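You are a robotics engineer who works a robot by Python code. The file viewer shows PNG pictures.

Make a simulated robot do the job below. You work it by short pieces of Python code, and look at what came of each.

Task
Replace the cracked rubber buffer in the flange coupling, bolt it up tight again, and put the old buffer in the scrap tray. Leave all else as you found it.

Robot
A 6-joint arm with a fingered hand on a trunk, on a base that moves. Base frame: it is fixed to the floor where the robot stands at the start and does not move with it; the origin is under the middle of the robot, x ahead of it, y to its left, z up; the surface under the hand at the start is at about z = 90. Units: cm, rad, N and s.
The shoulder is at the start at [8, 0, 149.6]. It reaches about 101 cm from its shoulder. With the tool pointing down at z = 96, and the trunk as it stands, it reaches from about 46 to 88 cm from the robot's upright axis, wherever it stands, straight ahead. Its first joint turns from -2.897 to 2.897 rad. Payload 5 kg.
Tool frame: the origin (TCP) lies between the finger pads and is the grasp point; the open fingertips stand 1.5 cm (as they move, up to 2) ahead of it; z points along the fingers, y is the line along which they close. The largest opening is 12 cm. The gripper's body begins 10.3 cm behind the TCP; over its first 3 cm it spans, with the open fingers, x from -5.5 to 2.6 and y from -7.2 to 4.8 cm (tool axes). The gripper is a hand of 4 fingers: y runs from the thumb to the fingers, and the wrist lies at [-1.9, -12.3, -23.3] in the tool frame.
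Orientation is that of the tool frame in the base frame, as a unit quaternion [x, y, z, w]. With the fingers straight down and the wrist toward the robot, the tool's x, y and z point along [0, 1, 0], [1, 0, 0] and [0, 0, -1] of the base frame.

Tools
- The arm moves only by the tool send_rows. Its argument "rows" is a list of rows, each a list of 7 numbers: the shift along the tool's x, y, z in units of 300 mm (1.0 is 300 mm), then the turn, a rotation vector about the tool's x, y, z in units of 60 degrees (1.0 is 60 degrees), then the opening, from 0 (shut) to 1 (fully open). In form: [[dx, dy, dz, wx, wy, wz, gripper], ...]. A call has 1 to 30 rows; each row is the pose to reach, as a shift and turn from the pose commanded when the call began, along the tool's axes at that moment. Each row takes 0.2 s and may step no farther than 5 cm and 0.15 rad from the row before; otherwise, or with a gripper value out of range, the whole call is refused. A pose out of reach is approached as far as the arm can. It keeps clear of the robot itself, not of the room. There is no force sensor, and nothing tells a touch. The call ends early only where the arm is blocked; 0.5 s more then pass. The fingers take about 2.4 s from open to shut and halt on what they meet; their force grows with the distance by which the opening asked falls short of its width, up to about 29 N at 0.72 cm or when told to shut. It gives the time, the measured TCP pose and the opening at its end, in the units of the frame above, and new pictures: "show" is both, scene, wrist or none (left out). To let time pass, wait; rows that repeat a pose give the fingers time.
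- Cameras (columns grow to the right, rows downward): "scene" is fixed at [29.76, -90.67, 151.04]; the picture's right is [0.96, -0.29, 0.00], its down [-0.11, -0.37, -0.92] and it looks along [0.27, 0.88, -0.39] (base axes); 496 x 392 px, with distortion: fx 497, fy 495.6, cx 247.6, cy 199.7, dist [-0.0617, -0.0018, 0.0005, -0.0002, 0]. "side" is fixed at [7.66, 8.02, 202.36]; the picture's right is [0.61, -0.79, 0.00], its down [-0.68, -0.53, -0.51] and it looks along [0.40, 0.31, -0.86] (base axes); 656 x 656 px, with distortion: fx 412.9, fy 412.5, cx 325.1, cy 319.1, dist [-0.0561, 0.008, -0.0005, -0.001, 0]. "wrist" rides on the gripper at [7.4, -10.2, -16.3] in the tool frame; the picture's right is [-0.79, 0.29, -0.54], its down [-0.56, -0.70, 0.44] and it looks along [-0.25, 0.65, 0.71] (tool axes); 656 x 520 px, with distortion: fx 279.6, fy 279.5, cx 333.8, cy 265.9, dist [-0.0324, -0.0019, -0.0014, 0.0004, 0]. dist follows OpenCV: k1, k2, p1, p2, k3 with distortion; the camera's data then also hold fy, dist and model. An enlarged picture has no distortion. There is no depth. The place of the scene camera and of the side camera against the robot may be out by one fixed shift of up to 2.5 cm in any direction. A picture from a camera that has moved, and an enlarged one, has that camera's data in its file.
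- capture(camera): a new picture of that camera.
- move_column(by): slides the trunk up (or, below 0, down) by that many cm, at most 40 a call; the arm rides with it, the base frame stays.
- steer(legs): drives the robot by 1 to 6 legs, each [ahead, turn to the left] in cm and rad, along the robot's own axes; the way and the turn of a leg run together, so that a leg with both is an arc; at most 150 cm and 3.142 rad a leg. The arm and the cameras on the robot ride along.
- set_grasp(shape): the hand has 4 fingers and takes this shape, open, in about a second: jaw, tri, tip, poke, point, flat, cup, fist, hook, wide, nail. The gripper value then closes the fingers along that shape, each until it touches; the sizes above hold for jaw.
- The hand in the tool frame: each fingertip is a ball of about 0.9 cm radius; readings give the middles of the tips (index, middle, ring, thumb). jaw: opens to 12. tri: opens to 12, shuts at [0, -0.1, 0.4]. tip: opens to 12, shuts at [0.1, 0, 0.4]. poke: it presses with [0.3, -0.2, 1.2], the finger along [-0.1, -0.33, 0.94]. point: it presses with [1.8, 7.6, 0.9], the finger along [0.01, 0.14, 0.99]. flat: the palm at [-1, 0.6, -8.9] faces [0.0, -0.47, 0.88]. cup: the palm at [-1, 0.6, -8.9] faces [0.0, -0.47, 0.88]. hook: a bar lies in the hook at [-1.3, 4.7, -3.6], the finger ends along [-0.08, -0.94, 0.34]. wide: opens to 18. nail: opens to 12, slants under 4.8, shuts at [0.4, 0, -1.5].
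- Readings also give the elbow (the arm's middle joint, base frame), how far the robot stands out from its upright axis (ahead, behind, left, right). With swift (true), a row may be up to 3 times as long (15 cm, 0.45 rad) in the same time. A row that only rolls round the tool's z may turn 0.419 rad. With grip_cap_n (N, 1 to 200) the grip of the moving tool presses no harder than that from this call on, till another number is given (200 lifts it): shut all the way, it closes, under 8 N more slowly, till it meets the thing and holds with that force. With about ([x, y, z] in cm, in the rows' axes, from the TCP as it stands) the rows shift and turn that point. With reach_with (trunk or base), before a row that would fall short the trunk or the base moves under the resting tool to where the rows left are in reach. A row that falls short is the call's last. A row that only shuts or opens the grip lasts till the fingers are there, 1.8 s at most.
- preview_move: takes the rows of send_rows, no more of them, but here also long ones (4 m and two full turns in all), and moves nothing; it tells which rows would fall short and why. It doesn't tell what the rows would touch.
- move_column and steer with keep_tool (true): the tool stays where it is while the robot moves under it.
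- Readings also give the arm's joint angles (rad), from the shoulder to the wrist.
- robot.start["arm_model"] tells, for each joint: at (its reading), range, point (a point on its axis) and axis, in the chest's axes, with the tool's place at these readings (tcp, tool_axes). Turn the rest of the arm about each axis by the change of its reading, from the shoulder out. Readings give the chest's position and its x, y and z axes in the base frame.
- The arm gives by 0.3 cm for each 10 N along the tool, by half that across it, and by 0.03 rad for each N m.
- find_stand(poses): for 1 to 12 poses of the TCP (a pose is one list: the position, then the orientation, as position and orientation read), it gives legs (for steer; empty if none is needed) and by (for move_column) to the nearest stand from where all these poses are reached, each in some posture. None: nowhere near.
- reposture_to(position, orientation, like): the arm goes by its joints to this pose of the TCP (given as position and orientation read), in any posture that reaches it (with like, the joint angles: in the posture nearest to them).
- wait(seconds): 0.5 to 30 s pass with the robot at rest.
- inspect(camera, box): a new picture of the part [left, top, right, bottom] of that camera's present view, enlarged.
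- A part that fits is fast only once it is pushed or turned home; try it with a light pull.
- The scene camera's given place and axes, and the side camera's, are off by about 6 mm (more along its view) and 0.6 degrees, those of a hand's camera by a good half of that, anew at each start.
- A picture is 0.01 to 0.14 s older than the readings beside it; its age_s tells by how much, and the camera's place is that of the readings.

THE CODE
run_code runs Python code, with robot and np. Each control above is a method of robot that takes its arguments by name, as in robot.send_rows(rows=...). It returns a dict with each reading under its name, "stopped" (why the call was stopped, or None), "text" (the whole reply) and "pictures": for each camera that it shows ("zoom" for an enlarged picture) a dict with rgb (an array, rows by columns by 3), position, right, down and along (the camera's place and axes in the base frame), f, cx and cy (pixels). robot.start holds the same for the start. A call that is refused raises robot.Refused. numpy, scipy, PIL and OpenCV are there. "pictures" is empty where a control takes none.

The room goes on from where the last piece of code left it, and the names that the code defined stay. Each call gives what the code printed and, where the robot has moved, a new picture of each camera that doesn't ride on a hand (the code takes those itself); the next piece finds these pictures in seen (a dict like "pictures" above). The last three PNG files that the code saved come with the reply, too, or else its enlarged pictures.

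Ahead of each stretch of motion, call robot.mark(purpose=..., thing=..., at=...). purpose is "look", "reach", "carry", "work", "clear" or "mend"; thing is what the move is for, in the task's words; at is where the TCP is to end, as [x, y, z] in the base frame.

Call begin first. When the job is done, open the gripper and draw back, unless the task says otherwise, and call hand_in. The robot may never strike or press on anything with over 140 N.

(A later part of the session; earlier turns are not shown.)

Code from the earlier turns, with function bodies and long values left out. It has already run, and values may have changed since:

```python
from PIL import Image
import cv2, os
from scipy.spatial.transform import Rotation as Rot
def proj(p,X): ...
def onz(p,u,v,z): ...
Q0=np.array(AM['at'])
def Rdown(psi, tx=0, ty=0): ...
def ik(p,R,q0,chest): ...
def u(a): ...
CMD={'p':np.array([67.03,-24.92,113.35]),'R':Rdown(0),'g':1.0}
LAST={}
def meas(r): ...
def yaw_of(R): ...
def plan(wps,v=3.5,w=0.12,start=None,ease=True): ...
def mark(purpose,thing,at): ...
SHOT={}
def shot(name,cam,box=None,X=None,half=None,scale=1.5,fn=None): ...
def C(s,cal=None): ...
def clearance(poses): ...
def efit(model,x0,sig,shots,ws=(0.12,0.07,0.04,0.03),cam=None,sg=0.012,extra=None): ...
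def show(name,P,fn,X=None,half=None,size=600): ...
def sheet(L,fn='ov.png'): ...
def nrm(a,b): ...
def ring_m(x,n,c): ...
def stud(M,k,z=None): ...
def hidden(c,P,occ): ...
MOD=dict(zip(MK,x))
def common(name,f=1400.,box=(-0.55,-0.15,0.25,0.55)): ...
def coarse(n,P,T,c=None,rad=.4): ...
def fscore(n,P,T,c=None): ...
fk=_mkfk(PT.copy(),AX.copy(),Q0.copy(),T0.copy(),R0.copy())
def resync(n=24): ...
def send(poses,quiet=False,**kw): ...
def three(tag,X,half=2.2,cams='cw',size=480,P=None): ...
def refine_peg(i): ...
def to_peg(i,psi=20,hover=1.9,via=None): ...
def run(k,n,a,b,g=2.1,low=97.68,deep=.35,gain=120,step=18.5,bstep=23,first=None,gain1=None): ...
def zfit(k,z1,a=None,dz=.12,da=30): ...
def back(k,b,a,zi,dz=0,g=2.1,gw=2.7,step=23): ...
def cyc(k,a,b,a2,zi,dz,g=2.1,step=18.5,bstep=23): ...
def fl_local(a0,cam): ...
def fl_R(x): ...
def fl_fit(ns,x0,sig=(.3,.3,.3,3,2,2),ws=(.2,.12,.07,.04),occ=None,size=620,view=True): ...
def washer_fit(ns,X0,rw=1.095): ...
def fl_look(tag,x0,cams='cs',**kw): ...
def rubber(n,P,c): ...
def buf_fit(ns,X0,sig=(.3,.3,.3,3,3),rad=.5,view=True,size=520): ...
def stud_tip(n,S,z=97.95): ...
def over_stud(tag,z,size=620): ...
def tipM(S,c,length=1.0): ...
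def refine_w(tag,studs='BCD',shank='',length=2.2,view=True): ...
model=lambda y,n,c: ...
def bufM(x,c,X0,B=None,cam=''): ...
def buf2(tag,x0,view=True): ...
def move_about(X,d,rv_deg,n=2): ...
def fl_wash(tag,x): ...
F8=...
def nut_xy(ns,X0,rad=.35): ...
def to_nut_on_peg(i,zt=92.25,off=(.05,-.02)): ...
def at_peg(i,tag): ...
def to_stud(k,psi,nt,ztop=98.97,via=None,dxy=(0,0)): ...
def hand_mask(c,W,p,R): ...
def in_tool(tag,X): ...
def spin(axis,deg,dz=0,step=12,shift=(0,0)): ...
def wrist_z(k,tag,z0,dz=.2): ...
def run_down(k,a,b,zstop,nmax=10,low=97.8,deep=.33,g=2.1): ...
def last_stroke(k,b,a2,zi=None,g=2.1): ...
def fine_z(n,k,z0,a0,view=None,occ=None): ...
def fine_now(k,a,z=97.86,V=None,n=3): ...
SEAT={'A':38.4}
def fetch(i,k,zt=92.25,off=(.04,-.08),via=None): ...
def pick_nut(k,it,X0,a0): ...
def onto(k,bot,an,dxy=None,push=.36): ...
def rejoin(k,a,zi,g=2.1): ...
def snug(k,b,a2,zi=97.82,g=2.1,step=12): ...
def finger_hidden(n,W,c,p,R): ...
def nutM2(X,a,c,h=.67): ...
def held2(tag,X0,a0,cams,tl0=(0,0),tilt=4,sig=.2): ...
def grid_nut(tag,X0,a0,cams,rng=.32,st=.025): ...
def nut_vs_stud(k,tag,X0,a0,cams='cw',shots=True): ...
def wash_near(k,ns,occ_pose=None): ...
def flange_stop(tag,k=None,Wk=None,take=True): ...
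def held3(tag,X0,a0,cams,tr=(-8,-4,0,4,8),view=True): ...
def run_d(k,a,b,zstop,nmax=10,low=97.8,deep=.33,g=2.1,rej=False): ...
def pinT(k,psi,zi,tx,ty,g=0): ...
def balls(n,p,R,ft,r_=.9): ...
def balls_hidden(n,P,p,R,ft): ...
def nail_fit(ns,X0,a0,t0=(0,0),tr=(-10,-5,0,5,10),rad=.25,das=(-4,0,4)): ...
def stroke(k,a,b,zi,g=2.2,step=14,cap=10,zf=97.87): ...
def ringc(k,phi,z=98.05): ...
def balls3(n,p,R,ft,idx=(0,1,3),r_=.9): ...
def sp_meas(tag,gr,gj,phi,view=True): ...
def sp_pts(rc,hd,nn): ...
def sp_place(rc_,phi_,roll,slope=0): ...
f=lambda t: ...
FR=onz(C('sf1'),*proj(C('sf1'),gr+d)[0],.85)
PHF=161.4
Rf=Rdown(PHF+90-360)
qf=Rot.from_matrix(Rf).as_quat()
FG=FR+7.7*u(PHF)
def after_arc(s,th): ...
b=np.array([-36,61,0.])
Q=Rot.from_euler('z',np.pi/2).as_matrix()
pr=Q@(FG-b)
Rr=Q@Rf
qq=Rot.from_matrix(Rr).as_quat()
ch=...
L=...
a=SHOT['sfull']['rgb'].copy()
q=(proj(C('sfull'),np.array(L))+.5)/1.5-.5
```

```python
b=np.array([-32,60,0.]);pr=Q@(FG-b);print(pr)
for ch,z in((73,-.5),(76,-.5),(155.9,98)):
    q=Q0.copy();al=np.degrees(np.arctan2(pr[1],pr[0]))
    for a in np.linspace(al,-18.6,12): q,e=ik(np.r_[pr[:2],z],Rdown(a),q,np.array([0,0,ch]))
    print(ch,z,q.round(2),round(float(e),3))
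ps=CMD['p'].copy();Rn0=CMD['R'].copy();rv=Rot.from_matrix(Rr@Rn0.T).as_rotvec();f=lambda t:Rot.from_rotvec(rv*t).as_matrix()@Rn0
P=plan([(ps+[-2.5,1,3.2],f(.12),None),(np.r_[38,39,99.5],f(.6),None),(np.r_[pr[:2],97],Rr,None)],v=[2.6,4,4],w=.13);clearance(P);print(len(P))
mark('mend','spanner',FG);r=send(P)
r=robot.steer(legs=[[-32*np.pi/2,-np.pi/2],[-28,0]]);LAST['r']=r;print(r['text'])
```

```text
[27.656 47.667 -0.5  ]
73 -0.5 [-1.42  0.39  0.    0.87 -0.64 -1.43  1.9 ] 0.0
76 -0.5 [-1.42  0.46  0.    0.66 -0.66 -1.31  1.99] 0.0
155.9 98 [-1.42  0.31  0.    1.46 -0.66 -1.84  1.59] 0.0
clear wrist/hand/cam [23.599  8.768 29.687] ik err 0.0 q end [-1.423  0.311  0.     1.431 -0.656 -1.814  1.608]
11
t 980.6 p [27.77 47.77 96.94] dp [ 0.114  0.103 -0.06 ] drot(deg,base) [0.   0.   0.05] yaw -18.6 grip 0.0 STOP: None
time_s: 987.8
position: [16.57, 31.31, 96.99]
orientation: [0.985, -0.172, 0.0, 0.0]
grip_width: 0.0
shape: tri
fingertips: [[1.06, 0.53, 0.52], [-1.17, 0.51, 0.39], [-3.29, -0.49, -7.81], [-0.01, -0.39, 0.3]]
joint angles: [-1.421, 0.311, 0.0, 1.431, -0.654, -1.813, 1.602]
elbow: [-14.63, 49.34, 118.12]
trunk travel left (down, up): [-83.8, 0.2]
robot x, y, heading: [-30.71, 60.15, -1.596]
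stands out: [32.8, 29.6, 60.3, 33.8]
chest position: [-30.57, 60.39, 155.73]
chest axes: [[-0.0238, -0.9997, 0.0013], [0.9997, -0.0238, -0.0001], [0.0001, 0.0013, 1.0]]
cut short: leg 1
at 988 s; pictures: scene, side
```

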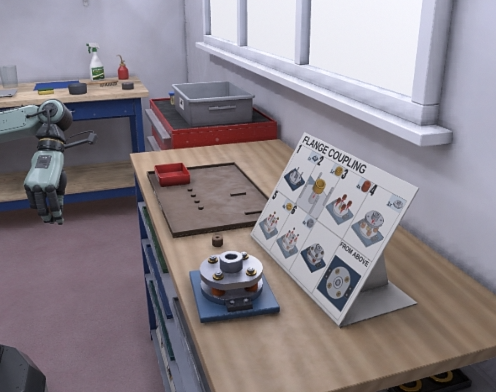

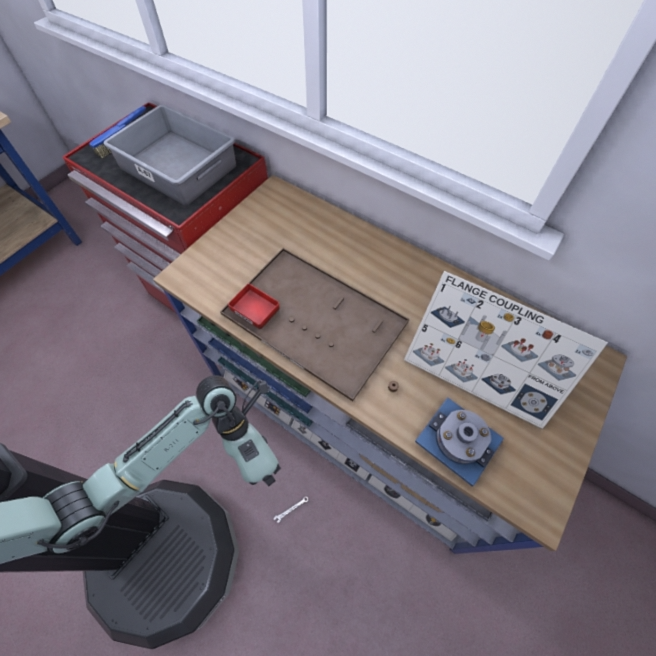

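```python
def nut_ang(k,a0,cams='sc'):
    S=stud(MOD,k);ns=[]
    for c_ in cams: shot(c_+'a'+k,{'s':'side','c':'scene'}[c_],X=np.r_[S[:2],97.6],half=3,fn='t');ns.append(c_+'a'+k)
    os.remove('t.png');X0=np.r_[S[:2],97.83]
    def model(x,n,c):
        P,T=nutM2(np.r_[x[:3]],a0,c);m=np.linalg.norm(P[:,:2]-x[:2],axis=1)>.55;P,T=P[m],T[m];m=~hidden(c,P*0+(P0[n] if n in P0 else P),[(F8[:3],2.45,96.7,99.27)]);P0.setdefault(n,P)
        Rz=Rot.from_euler('z',x[3],degrees=True).as_matrix();return ((P-x[:3])@Rz.T+x[:3])[m],(T@Rz.T)[m]
    best=None
    for da in(-8,0,8):
        P0={};x,sd=efit(model,np.r_[X0,da],[.01,.01,.01,8],ns,ws=(.06,.04,.03));s=[fscore(n,*model(x,n,C(n))) for n in ns]
        if best is None or sum(s)>sum(best[1]): best=(x,s,[show(n,model(x,n,C(n))[0],None,X=X0,half=1.3,size=300) for n in ns])
    print(k,'angle %.1f'%(a0+best[0][3]),(best[0][:3]-X0).round(3),best[1]);return a0+best[0][3],np.concatenate(best[2],0)
try:
    A_={};V=[]
    for k in 'ABCD': A_[k],v=nut_ang(k,SEAT[k]);V.append(v)
    sheet(V,'nuts.png')
except Exception as e:
    import traceback;traceback.print_exc()
mark('mend','spanner',FG)
r=robot.set_grasp(shape='nail');LAST['r']=r;CMD['g']=1
r=robot.move_column(by=-40);print(r['position'],r['stopped'])
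r=robot.move_column(by=-40);LAST['r']=r;print(r['text'])
p_,R_=resync();CMD.update(p=p_,R=R_)
```

```text
A angle 40.0 [-0.006 -0.005  0.01 ] [0.87, 0.71]
B angle 45.4 [ 0.    -0.001 -0.014] [0.88, 0.72]
C angle 50.3 [ 0.001 -0.004 -0.023] [0.9, 0.76]
D angle 60.4 [-0.004  0.001  0.001] [0.86, 0.78]
[16.55, 31.29, 57.18] None
time_s: 999.2
position: [16.54, 31.28, 16.93]
orientation: [0.985, -0.172, 0.0, -0.001]
grip_width: 11.21
shape: nail
fingertips: [[0.13, 6.61, 0.32], [-1.09, -0.5, -5.53], [-3.28, -0.77, -6.56], [0.05, -6.86, 0.2]]
joint angles: [-1.421, 0.312, 0.0, 1.433, -0.656, -1.815, 1.602]
elbow: [-14.91, 49.24, 38.37]
trunk travel left (down, up): [-3.8, 80.2]
robot x, y, heading: [-30.71, 60.15, -1.596]
stands out: [35.4, 29.6, 60.4, 33.8]
chest position: [-30.43, 60.17, 75.84]
chest axes: [[-0.0239, -0.9997, 0.0], [0.9997, -0.0239, -0.0002], [0.0002, 0.0, 1.0]]
cmd [16.462 31.295 17.021] rms 0.028 rot vs old CMD [  0.04   0.15 -91.24] tips [[0.11, 6.6, 0.4], [0.01, -6.9, 0.21]]
at 1000 s; pictures: scene, side, nuts.png
```

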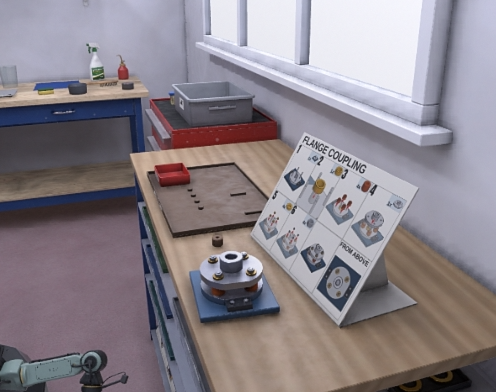

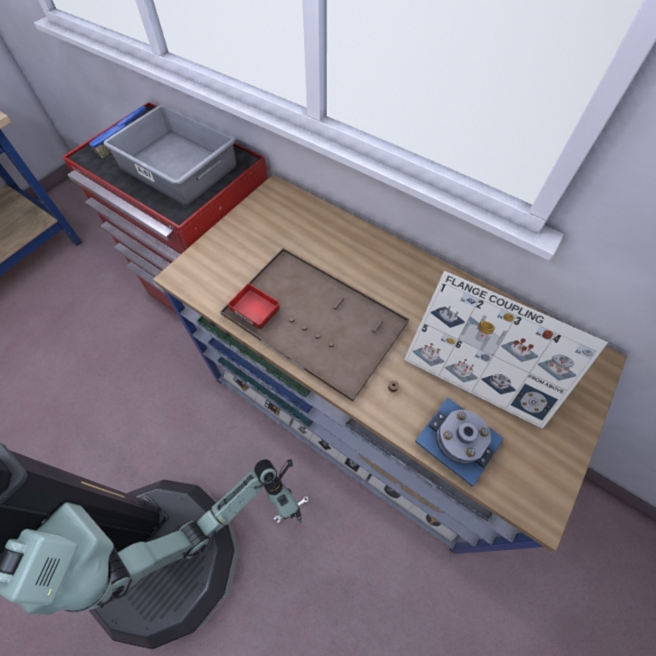

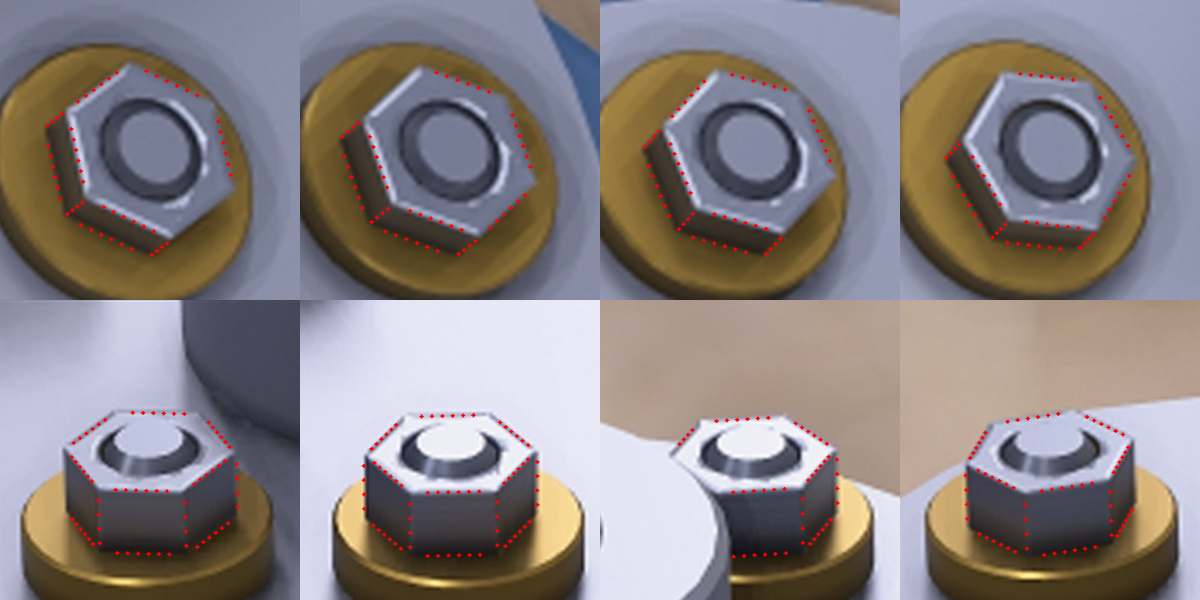

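```python
CHEST=np.array([-30.45,60.2,75.85])
def floor_sp(tag,FR,phi,rad=1.2):
    shot('r'+tag,'wrist',X=FR,half=4,fn='t');shot('h'+tag,'wrist',X=FR+4*u(phi),half=9,fn='t');os.remove('t.png')
    x=np.r_[FR,0,0,phi+180,.746,1.023];d,sc=coarse('r'+tag,*ring_m(x,0,0),rad=rad);c=C('r'+tag);Y=onz(c,*proj(c,FR+d)[0],FR[2])
    x,sd=efit(ring_m,np.r_[Y,x[3:]],[.3,.3,.3,.5,.5,5,.0005,.0005],['r'+tag],ws=(.1,.05,.03));print('ring free',x[:6].round(2),sd[:3].round(2),fscore('r'+tag,*ring_m(x,0,0)))
    Y=onz(c,*proj(c,x[:3])[0],FR[2]);print('ring on z',Y)
    hd=u(phi)*.9999+[0,0,-.012];PS=sp_pts(Y-[0,0,.42],hd,np.array([0,0,1.]))
    sheet([show('r'+tag,ring_m(x,0,0)[0],None,X=x[:3],half=2,size=600),show('h'+tag,PS,None,X=Y+6*u(phi),half=9,size=600)]);return Y,x
Y,x=floor_sp('f1',FR,PHF)
```

```text
ring free [ 23.23  30.07   0.93  -0.16   0.04 340.98] [0.01 0.02 0.06] 1.0
ring on z [23.225 30.049  0.85 ]
at 1003 s; pictures: ov.png
```

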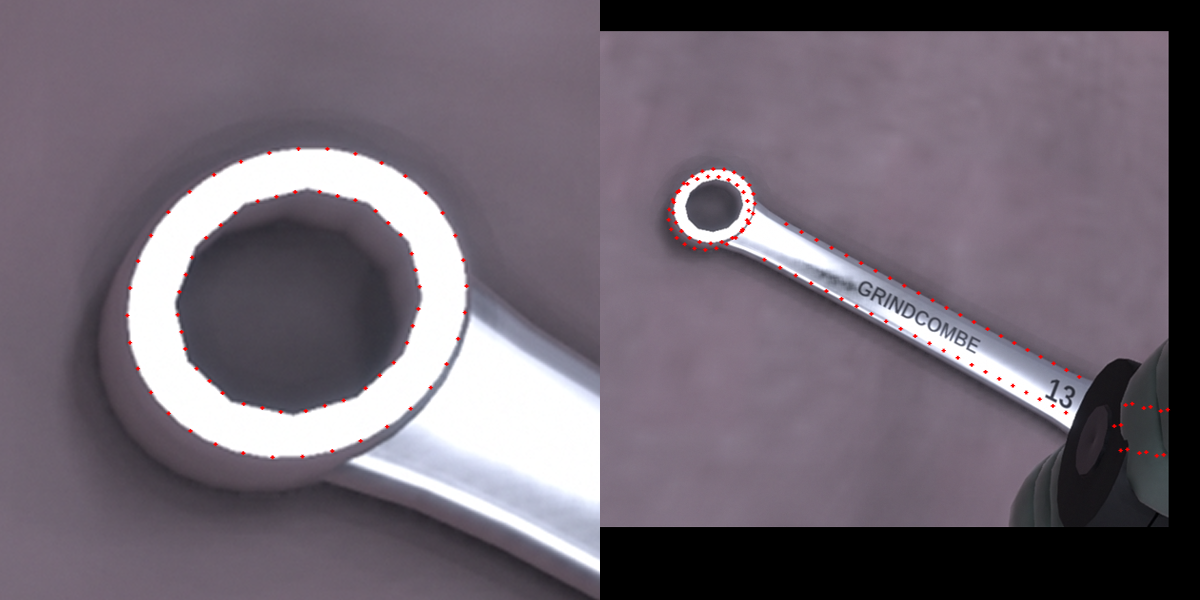

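```python
PHF=160.8;FR=Y.copy();Rf=Rdown(PHF+90-360)
FG=FR+8.0*u(PHF)-Rf@np.array([.36,-.05,0]);FG[2]=1.6
P=plan([(FG+[0,0,5],Rf,3.2),(FG,Rf,2.3)],v=[2.6,1.5],w=.1);print(len(P))
mark('mend','spanner',FG-[0,0,2]);r=send(P,grip_cap_n=5);print(r['fingertips'])
Y,x=floor_sp('f2',FR,PHF,rad=.5);p,R=meas(r);print('ring in tool',R.T@(Y-p),R.T@(x[:3]-p))
```

```text
13
t 1006.2 p [15.39 32.84  1.63] dp [0.076 0.089 0.03 ] drot(deg,base) [ 0.04  0.23 -0.03] yaw -109.2 grip 2.39 STOP: None
[[0.4, 1.99, -1.51], [-1.17, -0.53, -5.57], [-3.3, -0.93, -6.65], [0.32, -2.16, -1.66]]
ring free [ 23.16  30.02   1.03  -0.22  -0.   340.84] [0.01 0.02 0.04] 1.0
ring on z [23.133 29.909  0.85 ]
ring in tool [8.279 0.218 0.748] [8.266 0.108 0.565]
at 1006 s; pictures: scene, side, ov.png
```

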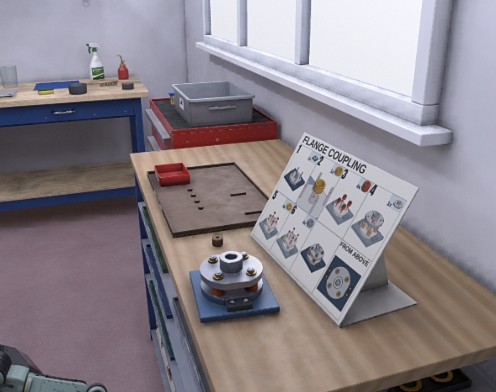

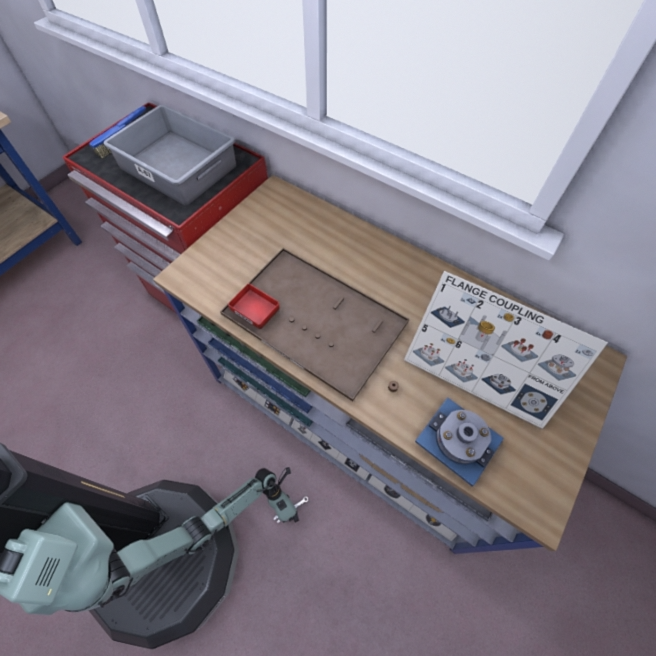

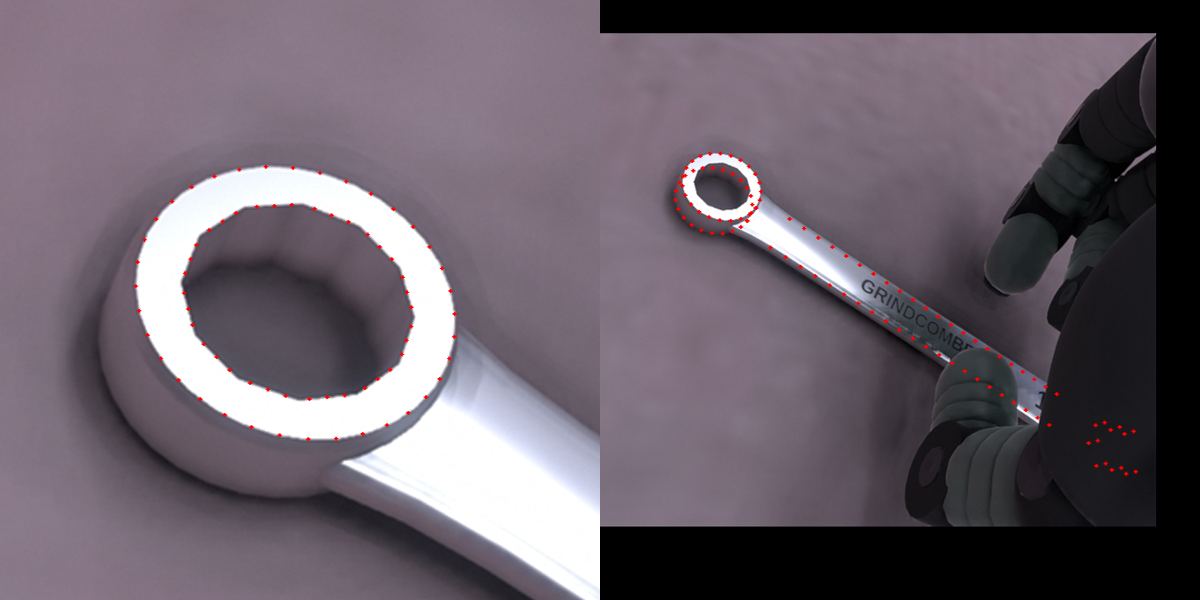

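```python
ps=CMD['p'].copy();R_=CMD['R'];d=R_@np.array([-.05,.1,2.17])
mark('mend','spanner',ps+d)
P=[(ps+d*f_,R_,CMD['g']) for f_ in([.7,.7,.38],[1,1,.72],[1,1,.92],[1,1,1])]+[(ps+d,R_,0)]
r=send(P,grip_cap_n=5);print(r['fingertips'])
V=three('f3',CMD['p']+[0,0,1],half=3,cams='w',size=700);shot('sf3','side',X=CMD['p'],half=12,fn='t');os.remove('t.png')
sheet(V+[show('sf3',np.zeros((1,3)),None,X=CMD['p'],half=10,size=700)])
```

```text
t 1008.5 p [15.24 32.69 -0.5 ] dp [0.006 0.017 0.07 ] drot(deg,base) [ 0.13  0.09 -0.14] yaw -109.3 grip 0.8 STOP: None
[[0.5, 1.18, -1.55], [-1.01, -0.44, -5.84], [-3.36, -0.8, -6.81], [0.31, -1.56, -1.65]]
at 1008 s; pictures: scene, side, ov.png
```

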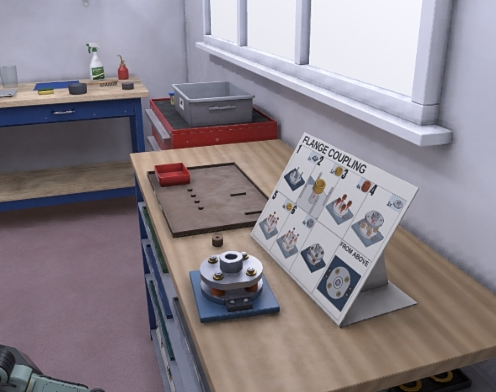

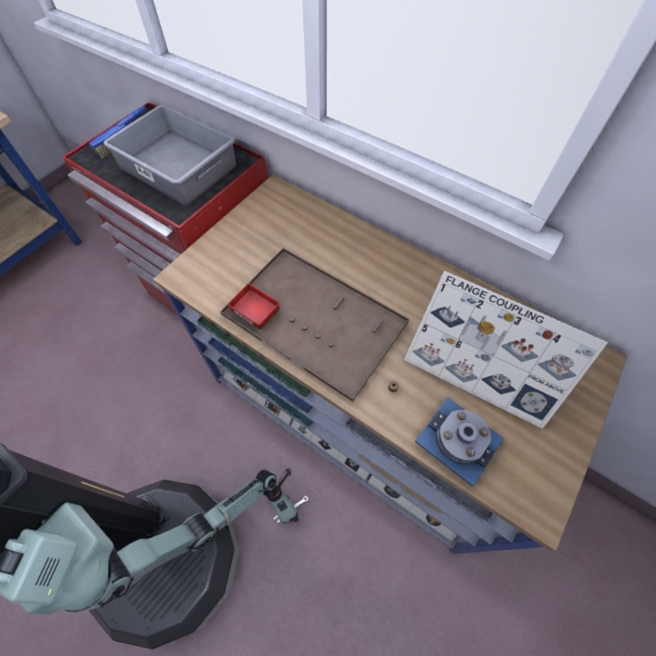

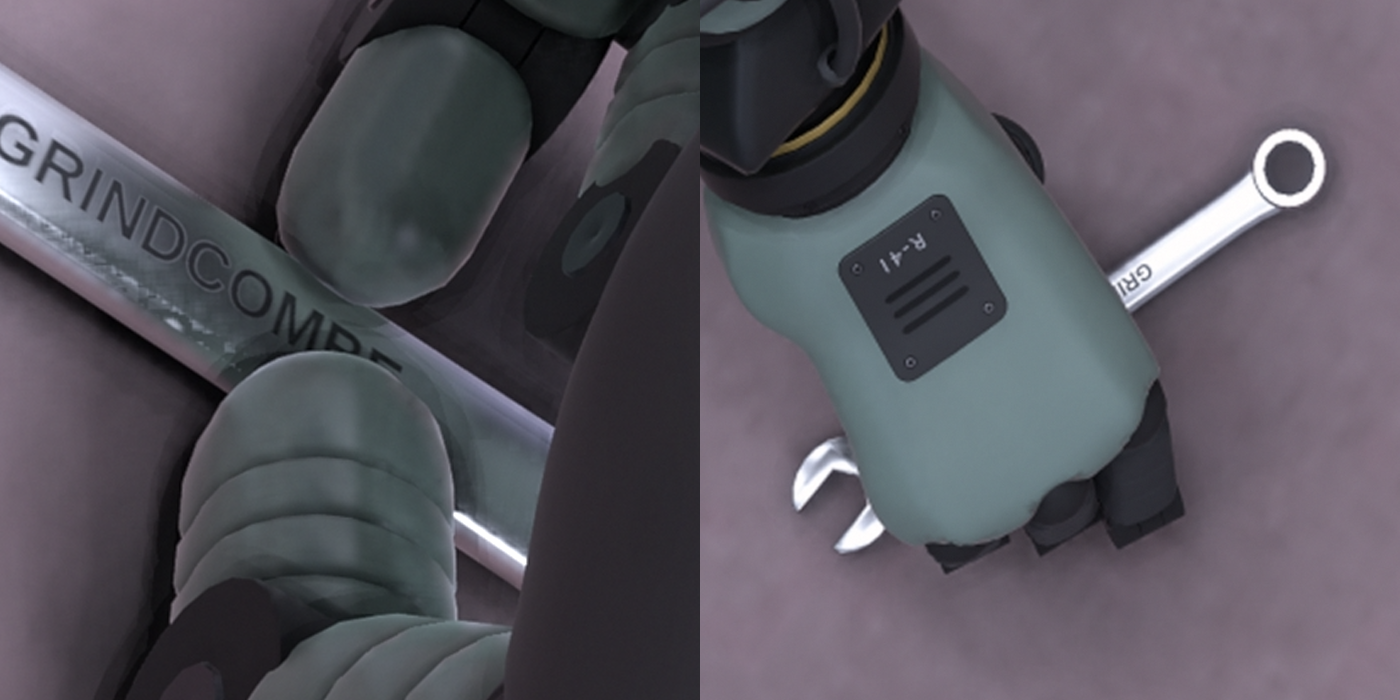

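```python
r=send([(CMD['p'],CMD['R'],0)]*3,grip_cap_n=7);print(r['fingertips'])
V=three('f4',CMD['p']+[0,0,1],half=3,cams='w',size=700);sheet(V)
```

```text
t 1009.2 p [15.24 32.7  -0.49] dp [0.006 0.027 0.08 ] drot(deg,base) [ 0.11 -0.02 -0.14] yaw -109.3 grip 0.81 STOP: None
[[0.5, 1.18, -1.55], [-1.13, -0.4, -6.61], [-3.26, -0.62, -7.47], [0.35, -1.52, -1.73]]
at 1009 s; pictures: scene, side, ov.png
```

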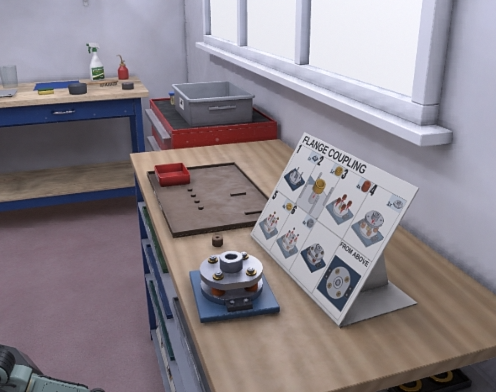

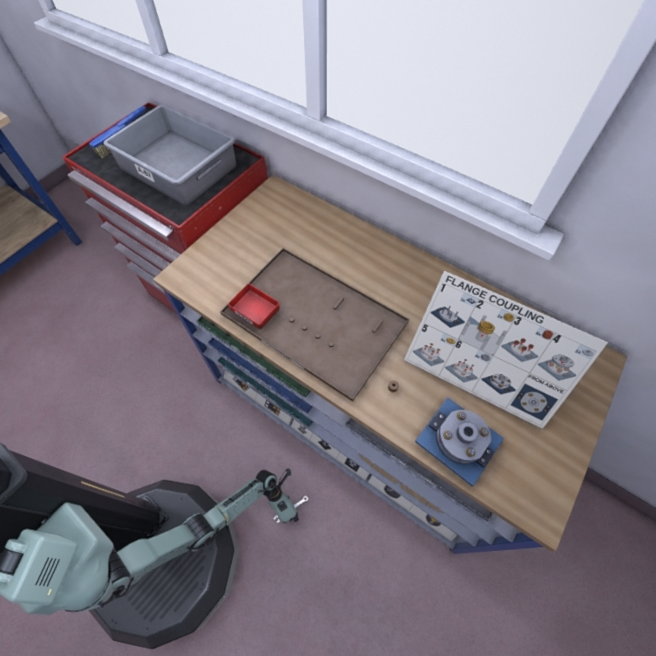

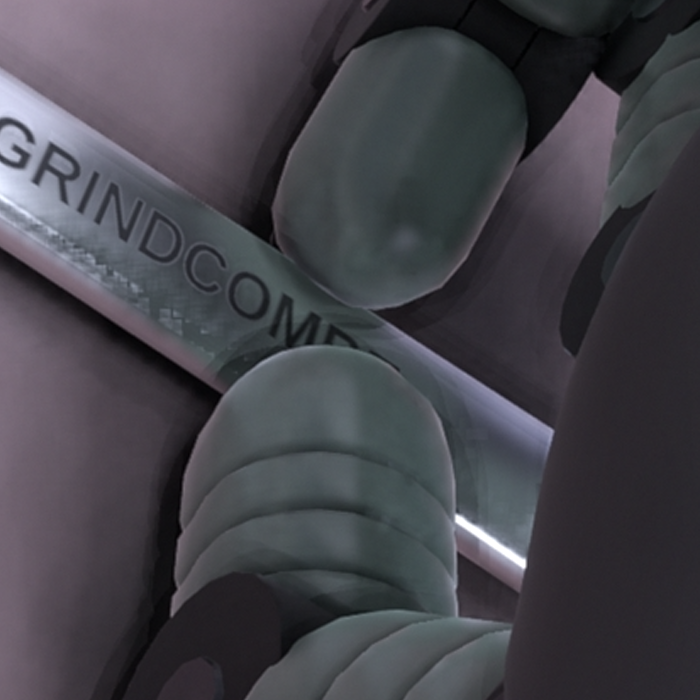

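```python
ps=CMD['p'].copy();R_=CMD['R']
mark('mend','spanner',ps+[0,0,2])
r=send([(ps+[0,0,z],R_,0) for z in(.35,1.1,1.9)],grip_cap_n=6);print(r['fingertips'])
def in_hand(tag,g,ph=None,view=True):
    p,R=meas(LAST['r']);X=p+R@np.array(g);shot('r'+tag,'wrist',X=X,half=3.2,fn='t');shot('h'+tag,'wrist',X=p+R@[3.5,0,-.5],half=7,fn='t');os.remove('t.png')
    x=np.r_[X,0,0,(yaw_of(R)+90) if ph is None else ph,.746,1.023];d,sc=coarse('r'+tag,*ring_m(x,0,0),rad=.8);x[:3]+=d
    x,sd=efit(ring_m,x,[.3,.3,.3,6,6,6,.0005,.0005],['r'+tag],ws=(.12,.07,.04,.03));t=R.T@(x[:3]-p);n_=nrm(x[3],x[4]);n_=R.T@n_/np.linalg.norm(n_)
    print('ring in tool',t.round(3),'n',n_.round(3),'yaw vs tool %.1f'%((x[5]-yaw_of(R)-90+15)%30-15),'score',fscore('r'+tag,*ring_m(x,0,0)))
    if view: sheet([show('r'+tag,ring_m(x,0,0)[0],None,X=x[:3],half=2,size=700),show('h'+tag,np.zeros((1,3)),None,X=p+R@[1,0,-.8],half=3.5,size=700)])
    return t,n_,x
t,n_,x=in_hand('f5',[8.3,0,-1.4])
```

```text
t 1010.3 p [15.16 32.63  1.3 ] dp [-0.074 -0.043 -0.03 ] drot(deg,base) [ 0.25  0.07 -0.03] yaw -109.2 grip 0.64 STOP: None
[[0.6, 1.13, -1.5], [-1.08, -0.26, -6.83], [-3.27, -0.57, -7.71], [0.26, -1.6, -1.72]]
ring in tool [ 8.489 -0.581 -1.252] n [ 0.035 -0.067 -0.997] yaw vs tool 1.6 score 1.0
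at 1010 s; pictures: scene, side, ov.png
```

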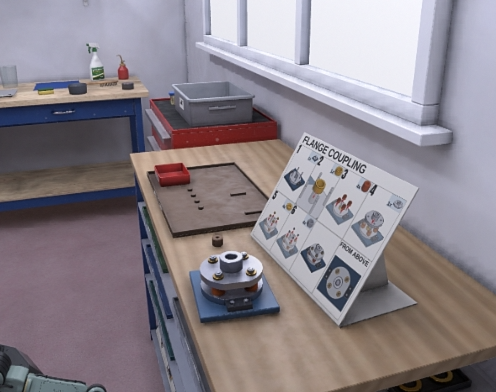

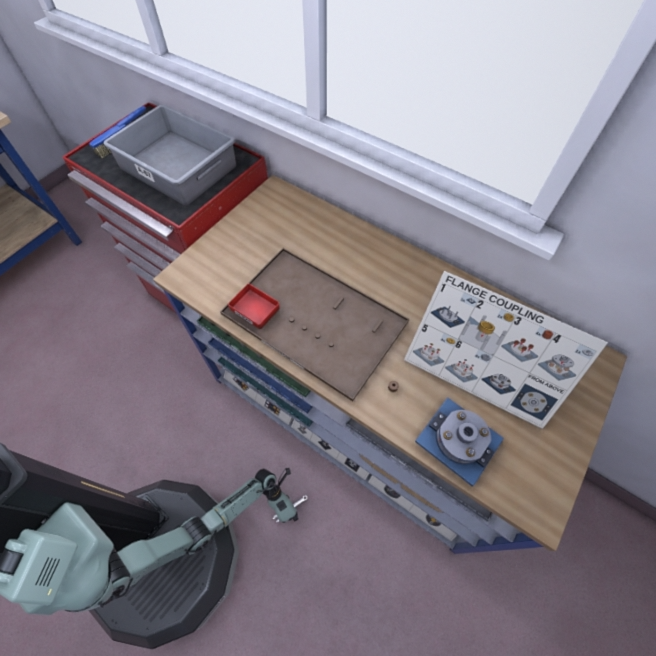

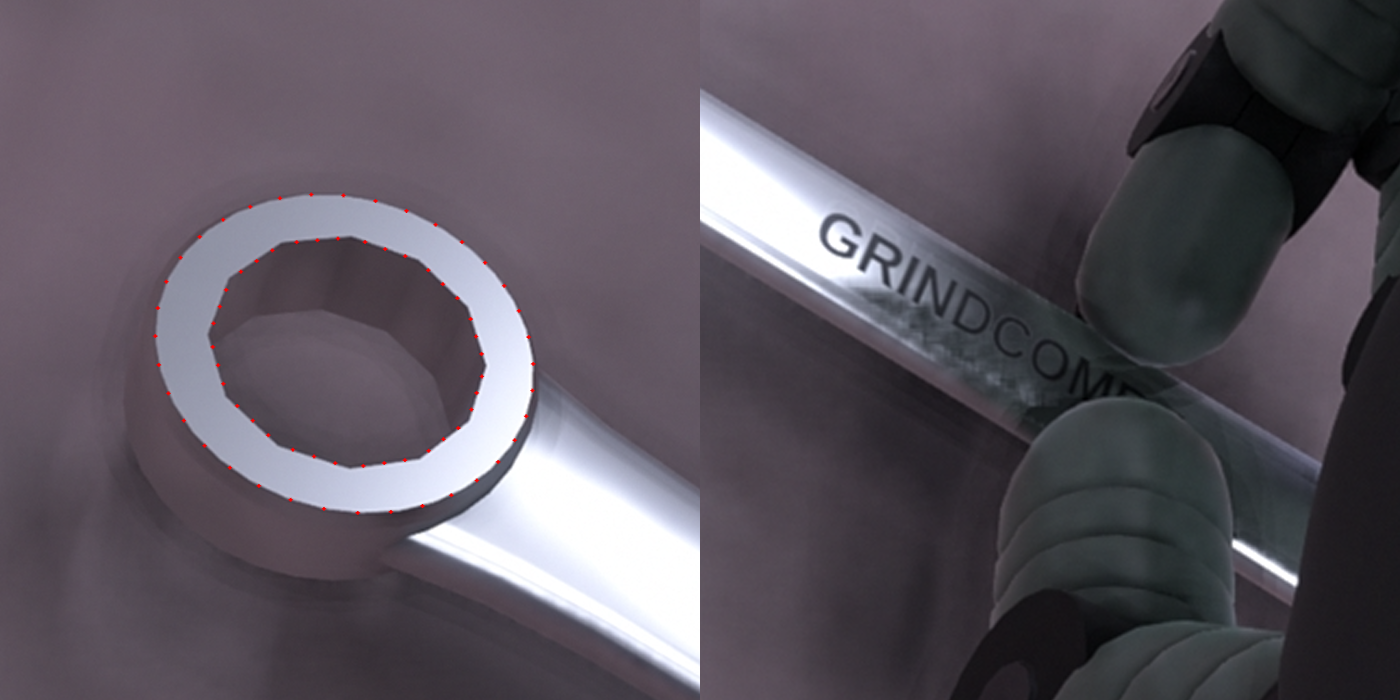

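```python
mark('mend','spanner',CMD['p']+[0,0,80])
r=robot.move_column(by=8);LAST['r']=r;print(r['time_s'],r['position'],r['fingertips'])
t,n_,x=in_hand('f6',t)
```

```text
1011.8 [15.35, 32.66, 9.19] [[0.52, 1.07, -1.59], [-1.03, -0.32, -6.87], [-3.33, -0.45, -7.67], [0.26, -1.6, -1.72]]
ring in tool [ 8.275 -0.343 -1.197] n [ 0.053 -0.065 -0.996] yaw vs tool -0.1 score 1.0
at 1012 s; pictures: scene, side, ov.png
```

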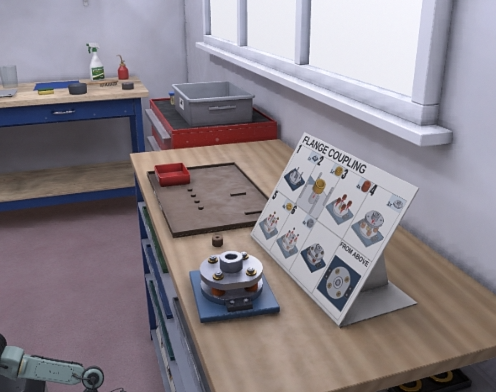

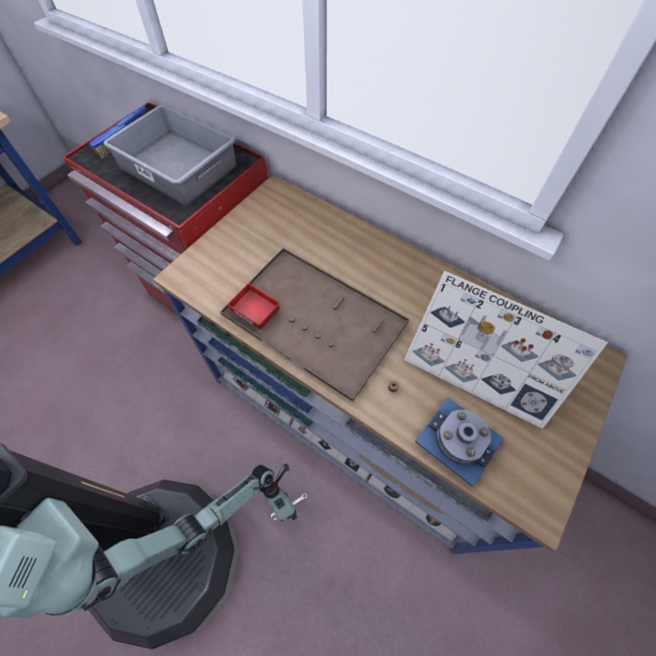

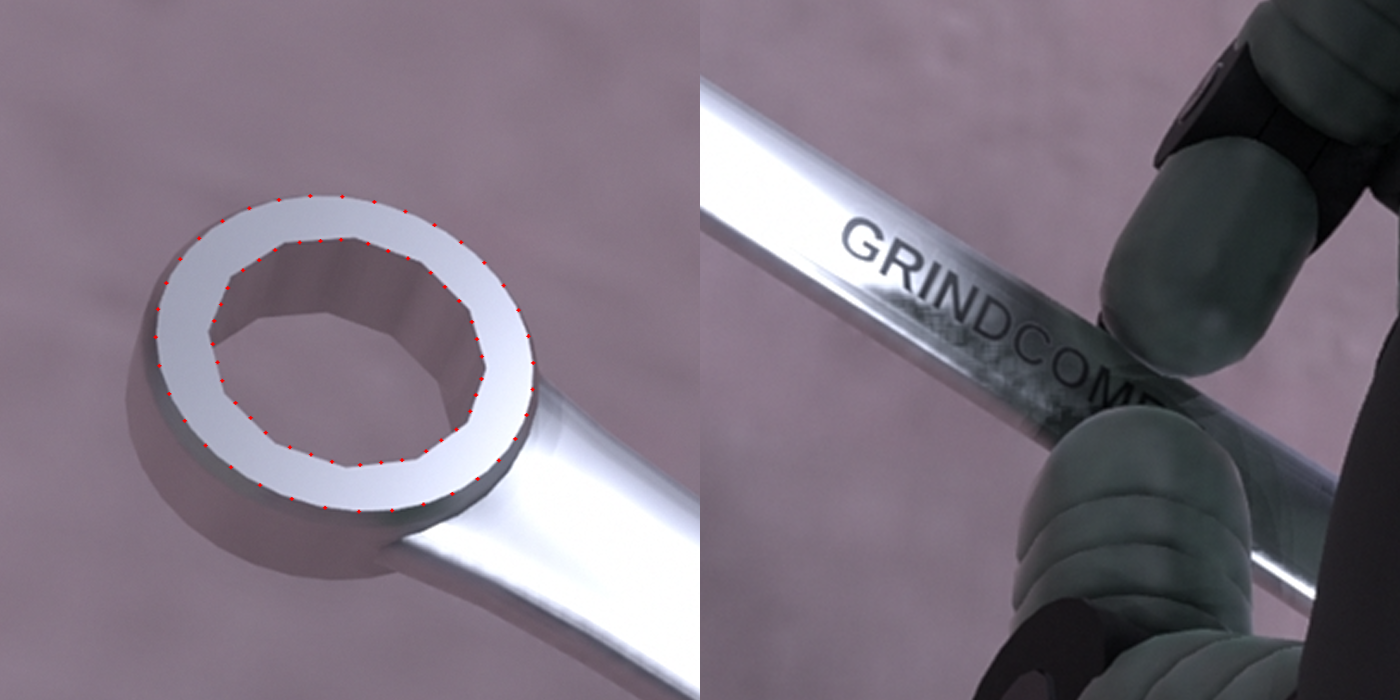

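```python
def cmp(a,b):
    A,B=common(a),common(b);Image.fromarray(np.concatenate([A,B,np.stack([A[...,0],B[...,1],B[...,2]],-1)],1)[::,::]).resize((1900,int(1900*A.shape[0]/(3*A.shape[1])))).save('ov.png')
cmp('hf5','hf6')
for n in('rf5','rf6'):
    s=SHOT[n];p,R=meas(s['r']);print(n,R.T@(s['position']-p),R.T@s['along'])
```

```text
rf5 [  7.386 -10.37  -16.292] [-0.253  0.656  0.711]
rf6 [  7.215 -10.343 -16.362] [-0.255  0.655  0.712]
at 1012 s; pictures: ov.png
```

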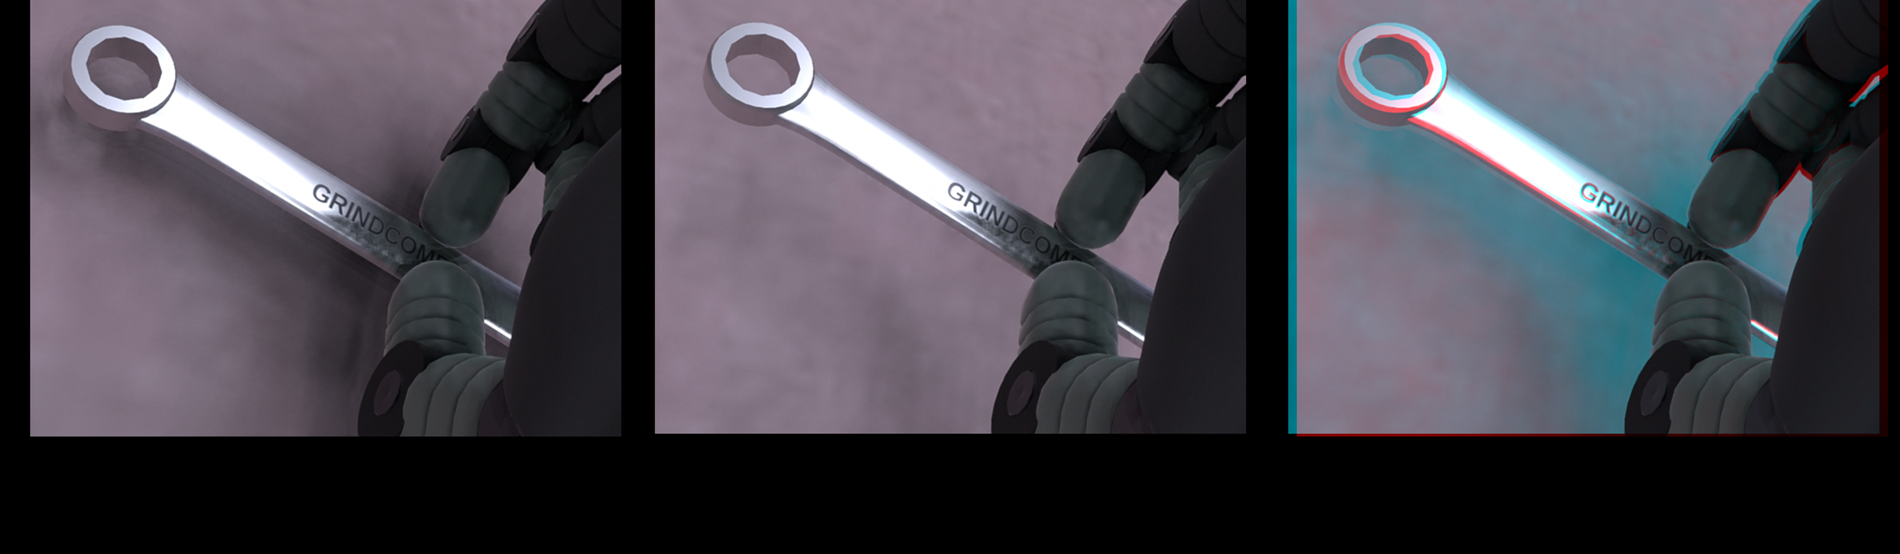

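```python
r=robot.move_column(by=32);LAST['r']=r;print(r['time_s'],r['position'],r['fingertips'])
t,n_,x=in_hand('f7',t,view=False);cmp('hf6','hf7')
```

```text
1016.3 [15.2, 32.67, 41.3] [[0.52, 1.07, -1.59], [-1.03, -0.32, -6.87], [-3.33, -0.45, -7.67], [0.26, -1.6, -1.72]]
ring in tool [ 8.293 -0.306 -1.096] n [ 0.055 -0.063 -0.997] yaw vs tool 0.0 score 1.0
at 1016 s; pictures: scene, side, ov.png
```

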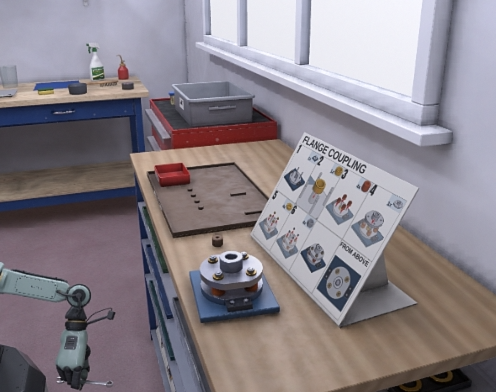

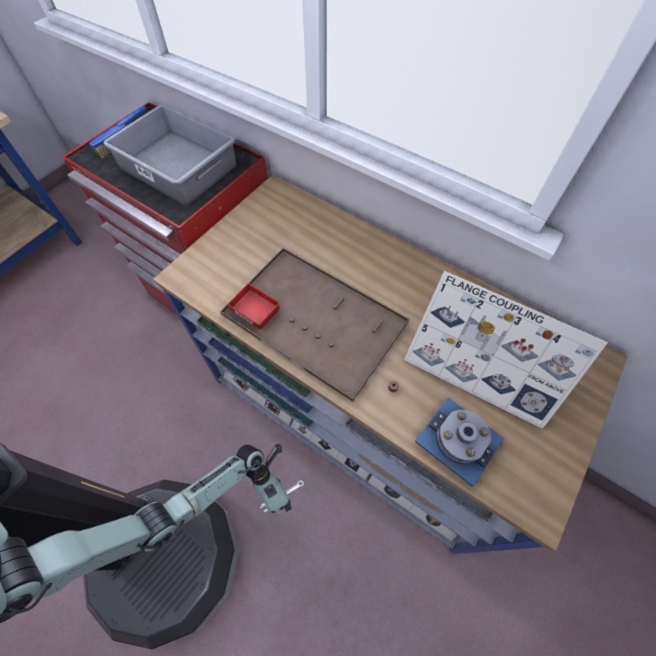

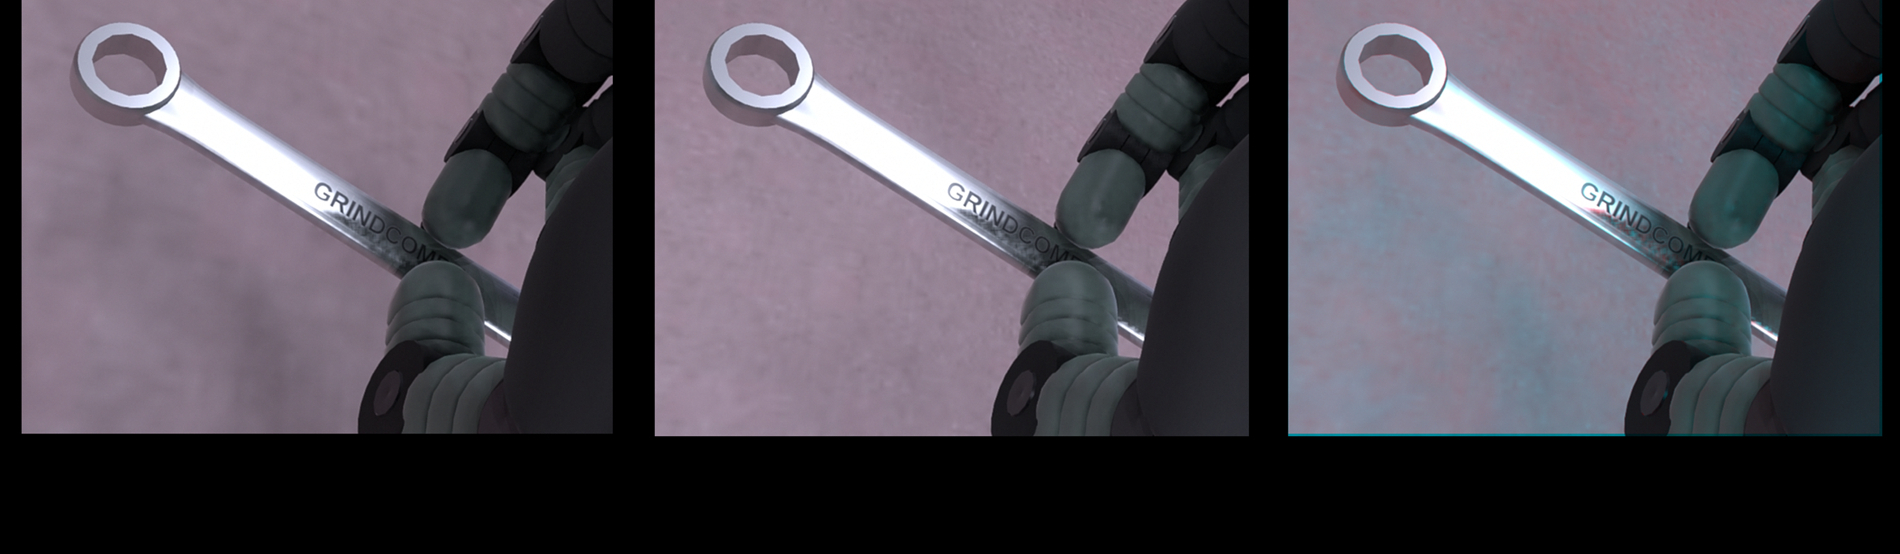

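```python
r=robot.move_column(by=40);LAST['r']=r;print(r['position'],r['chest position'],r['fingertips'])
p_,R_=resync();CMD.update(p=p_,R=R_);CHEST=np.array(r['chest position'])
P=plan([(p_+[0,0,16.5],None,None)],v=2.6);print(len(P))
mark('mend','spanner',P[-1][0]);r=send(P);print(r['fingertips'])
t,n_,x=in_hand('f8',t,view=False);cmp('hf7','hf8')
cp=np.array(r['chest position']);ax_=np.array(r['chest axes'][0]);h=np.arctan2(ax_[1],ax_[0])
s_,R_a=np.linalg.solve([[np.cos(h),-np.sin(h)],[np.sin(h),np.cos(h)-1]],-cp[:2]);print(s_,R_a,h)
```

```text
[15.2, 32.86, 81.27] [-30.46, 60.17, 155.79] [[0.61, 0.97, -1.55], [-1.03, -0.32, -6.87], [-3.33, -0.45, -7.67], [0.31, -1.54, -1.43]]
cmd [15.204 32.715 81.377] rms 0.028 rot vs old CMD [0.01 0.01 0.  ] tips [[0.6, 1.0, -1.49], [0.31, -1.5, -1.5]]
8
t 1023.9 p [15.16 32.68 97.82] dp [-0.044 -0.035 -0.057] drot(deg,base) [ 0.14  0.19 -0.26] yaw -109.5 grip 0.46 STOP: None
[[0.52, 1.05, -1.52], [-1.03, -0.32, -6.87], [-3.32, -0.49, -7.78], [0.28, -1.58, -1.58]]
ring in tool [ 8.304 -1.001 -0.193] n [ 0.087 -0.02  -0.996] yaw vs tool -0.7 score 0.15
28.318698163753858 31.115714926958653 -1.594698945770168
at 1024 s; pictures: scene, side, ov.png
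```

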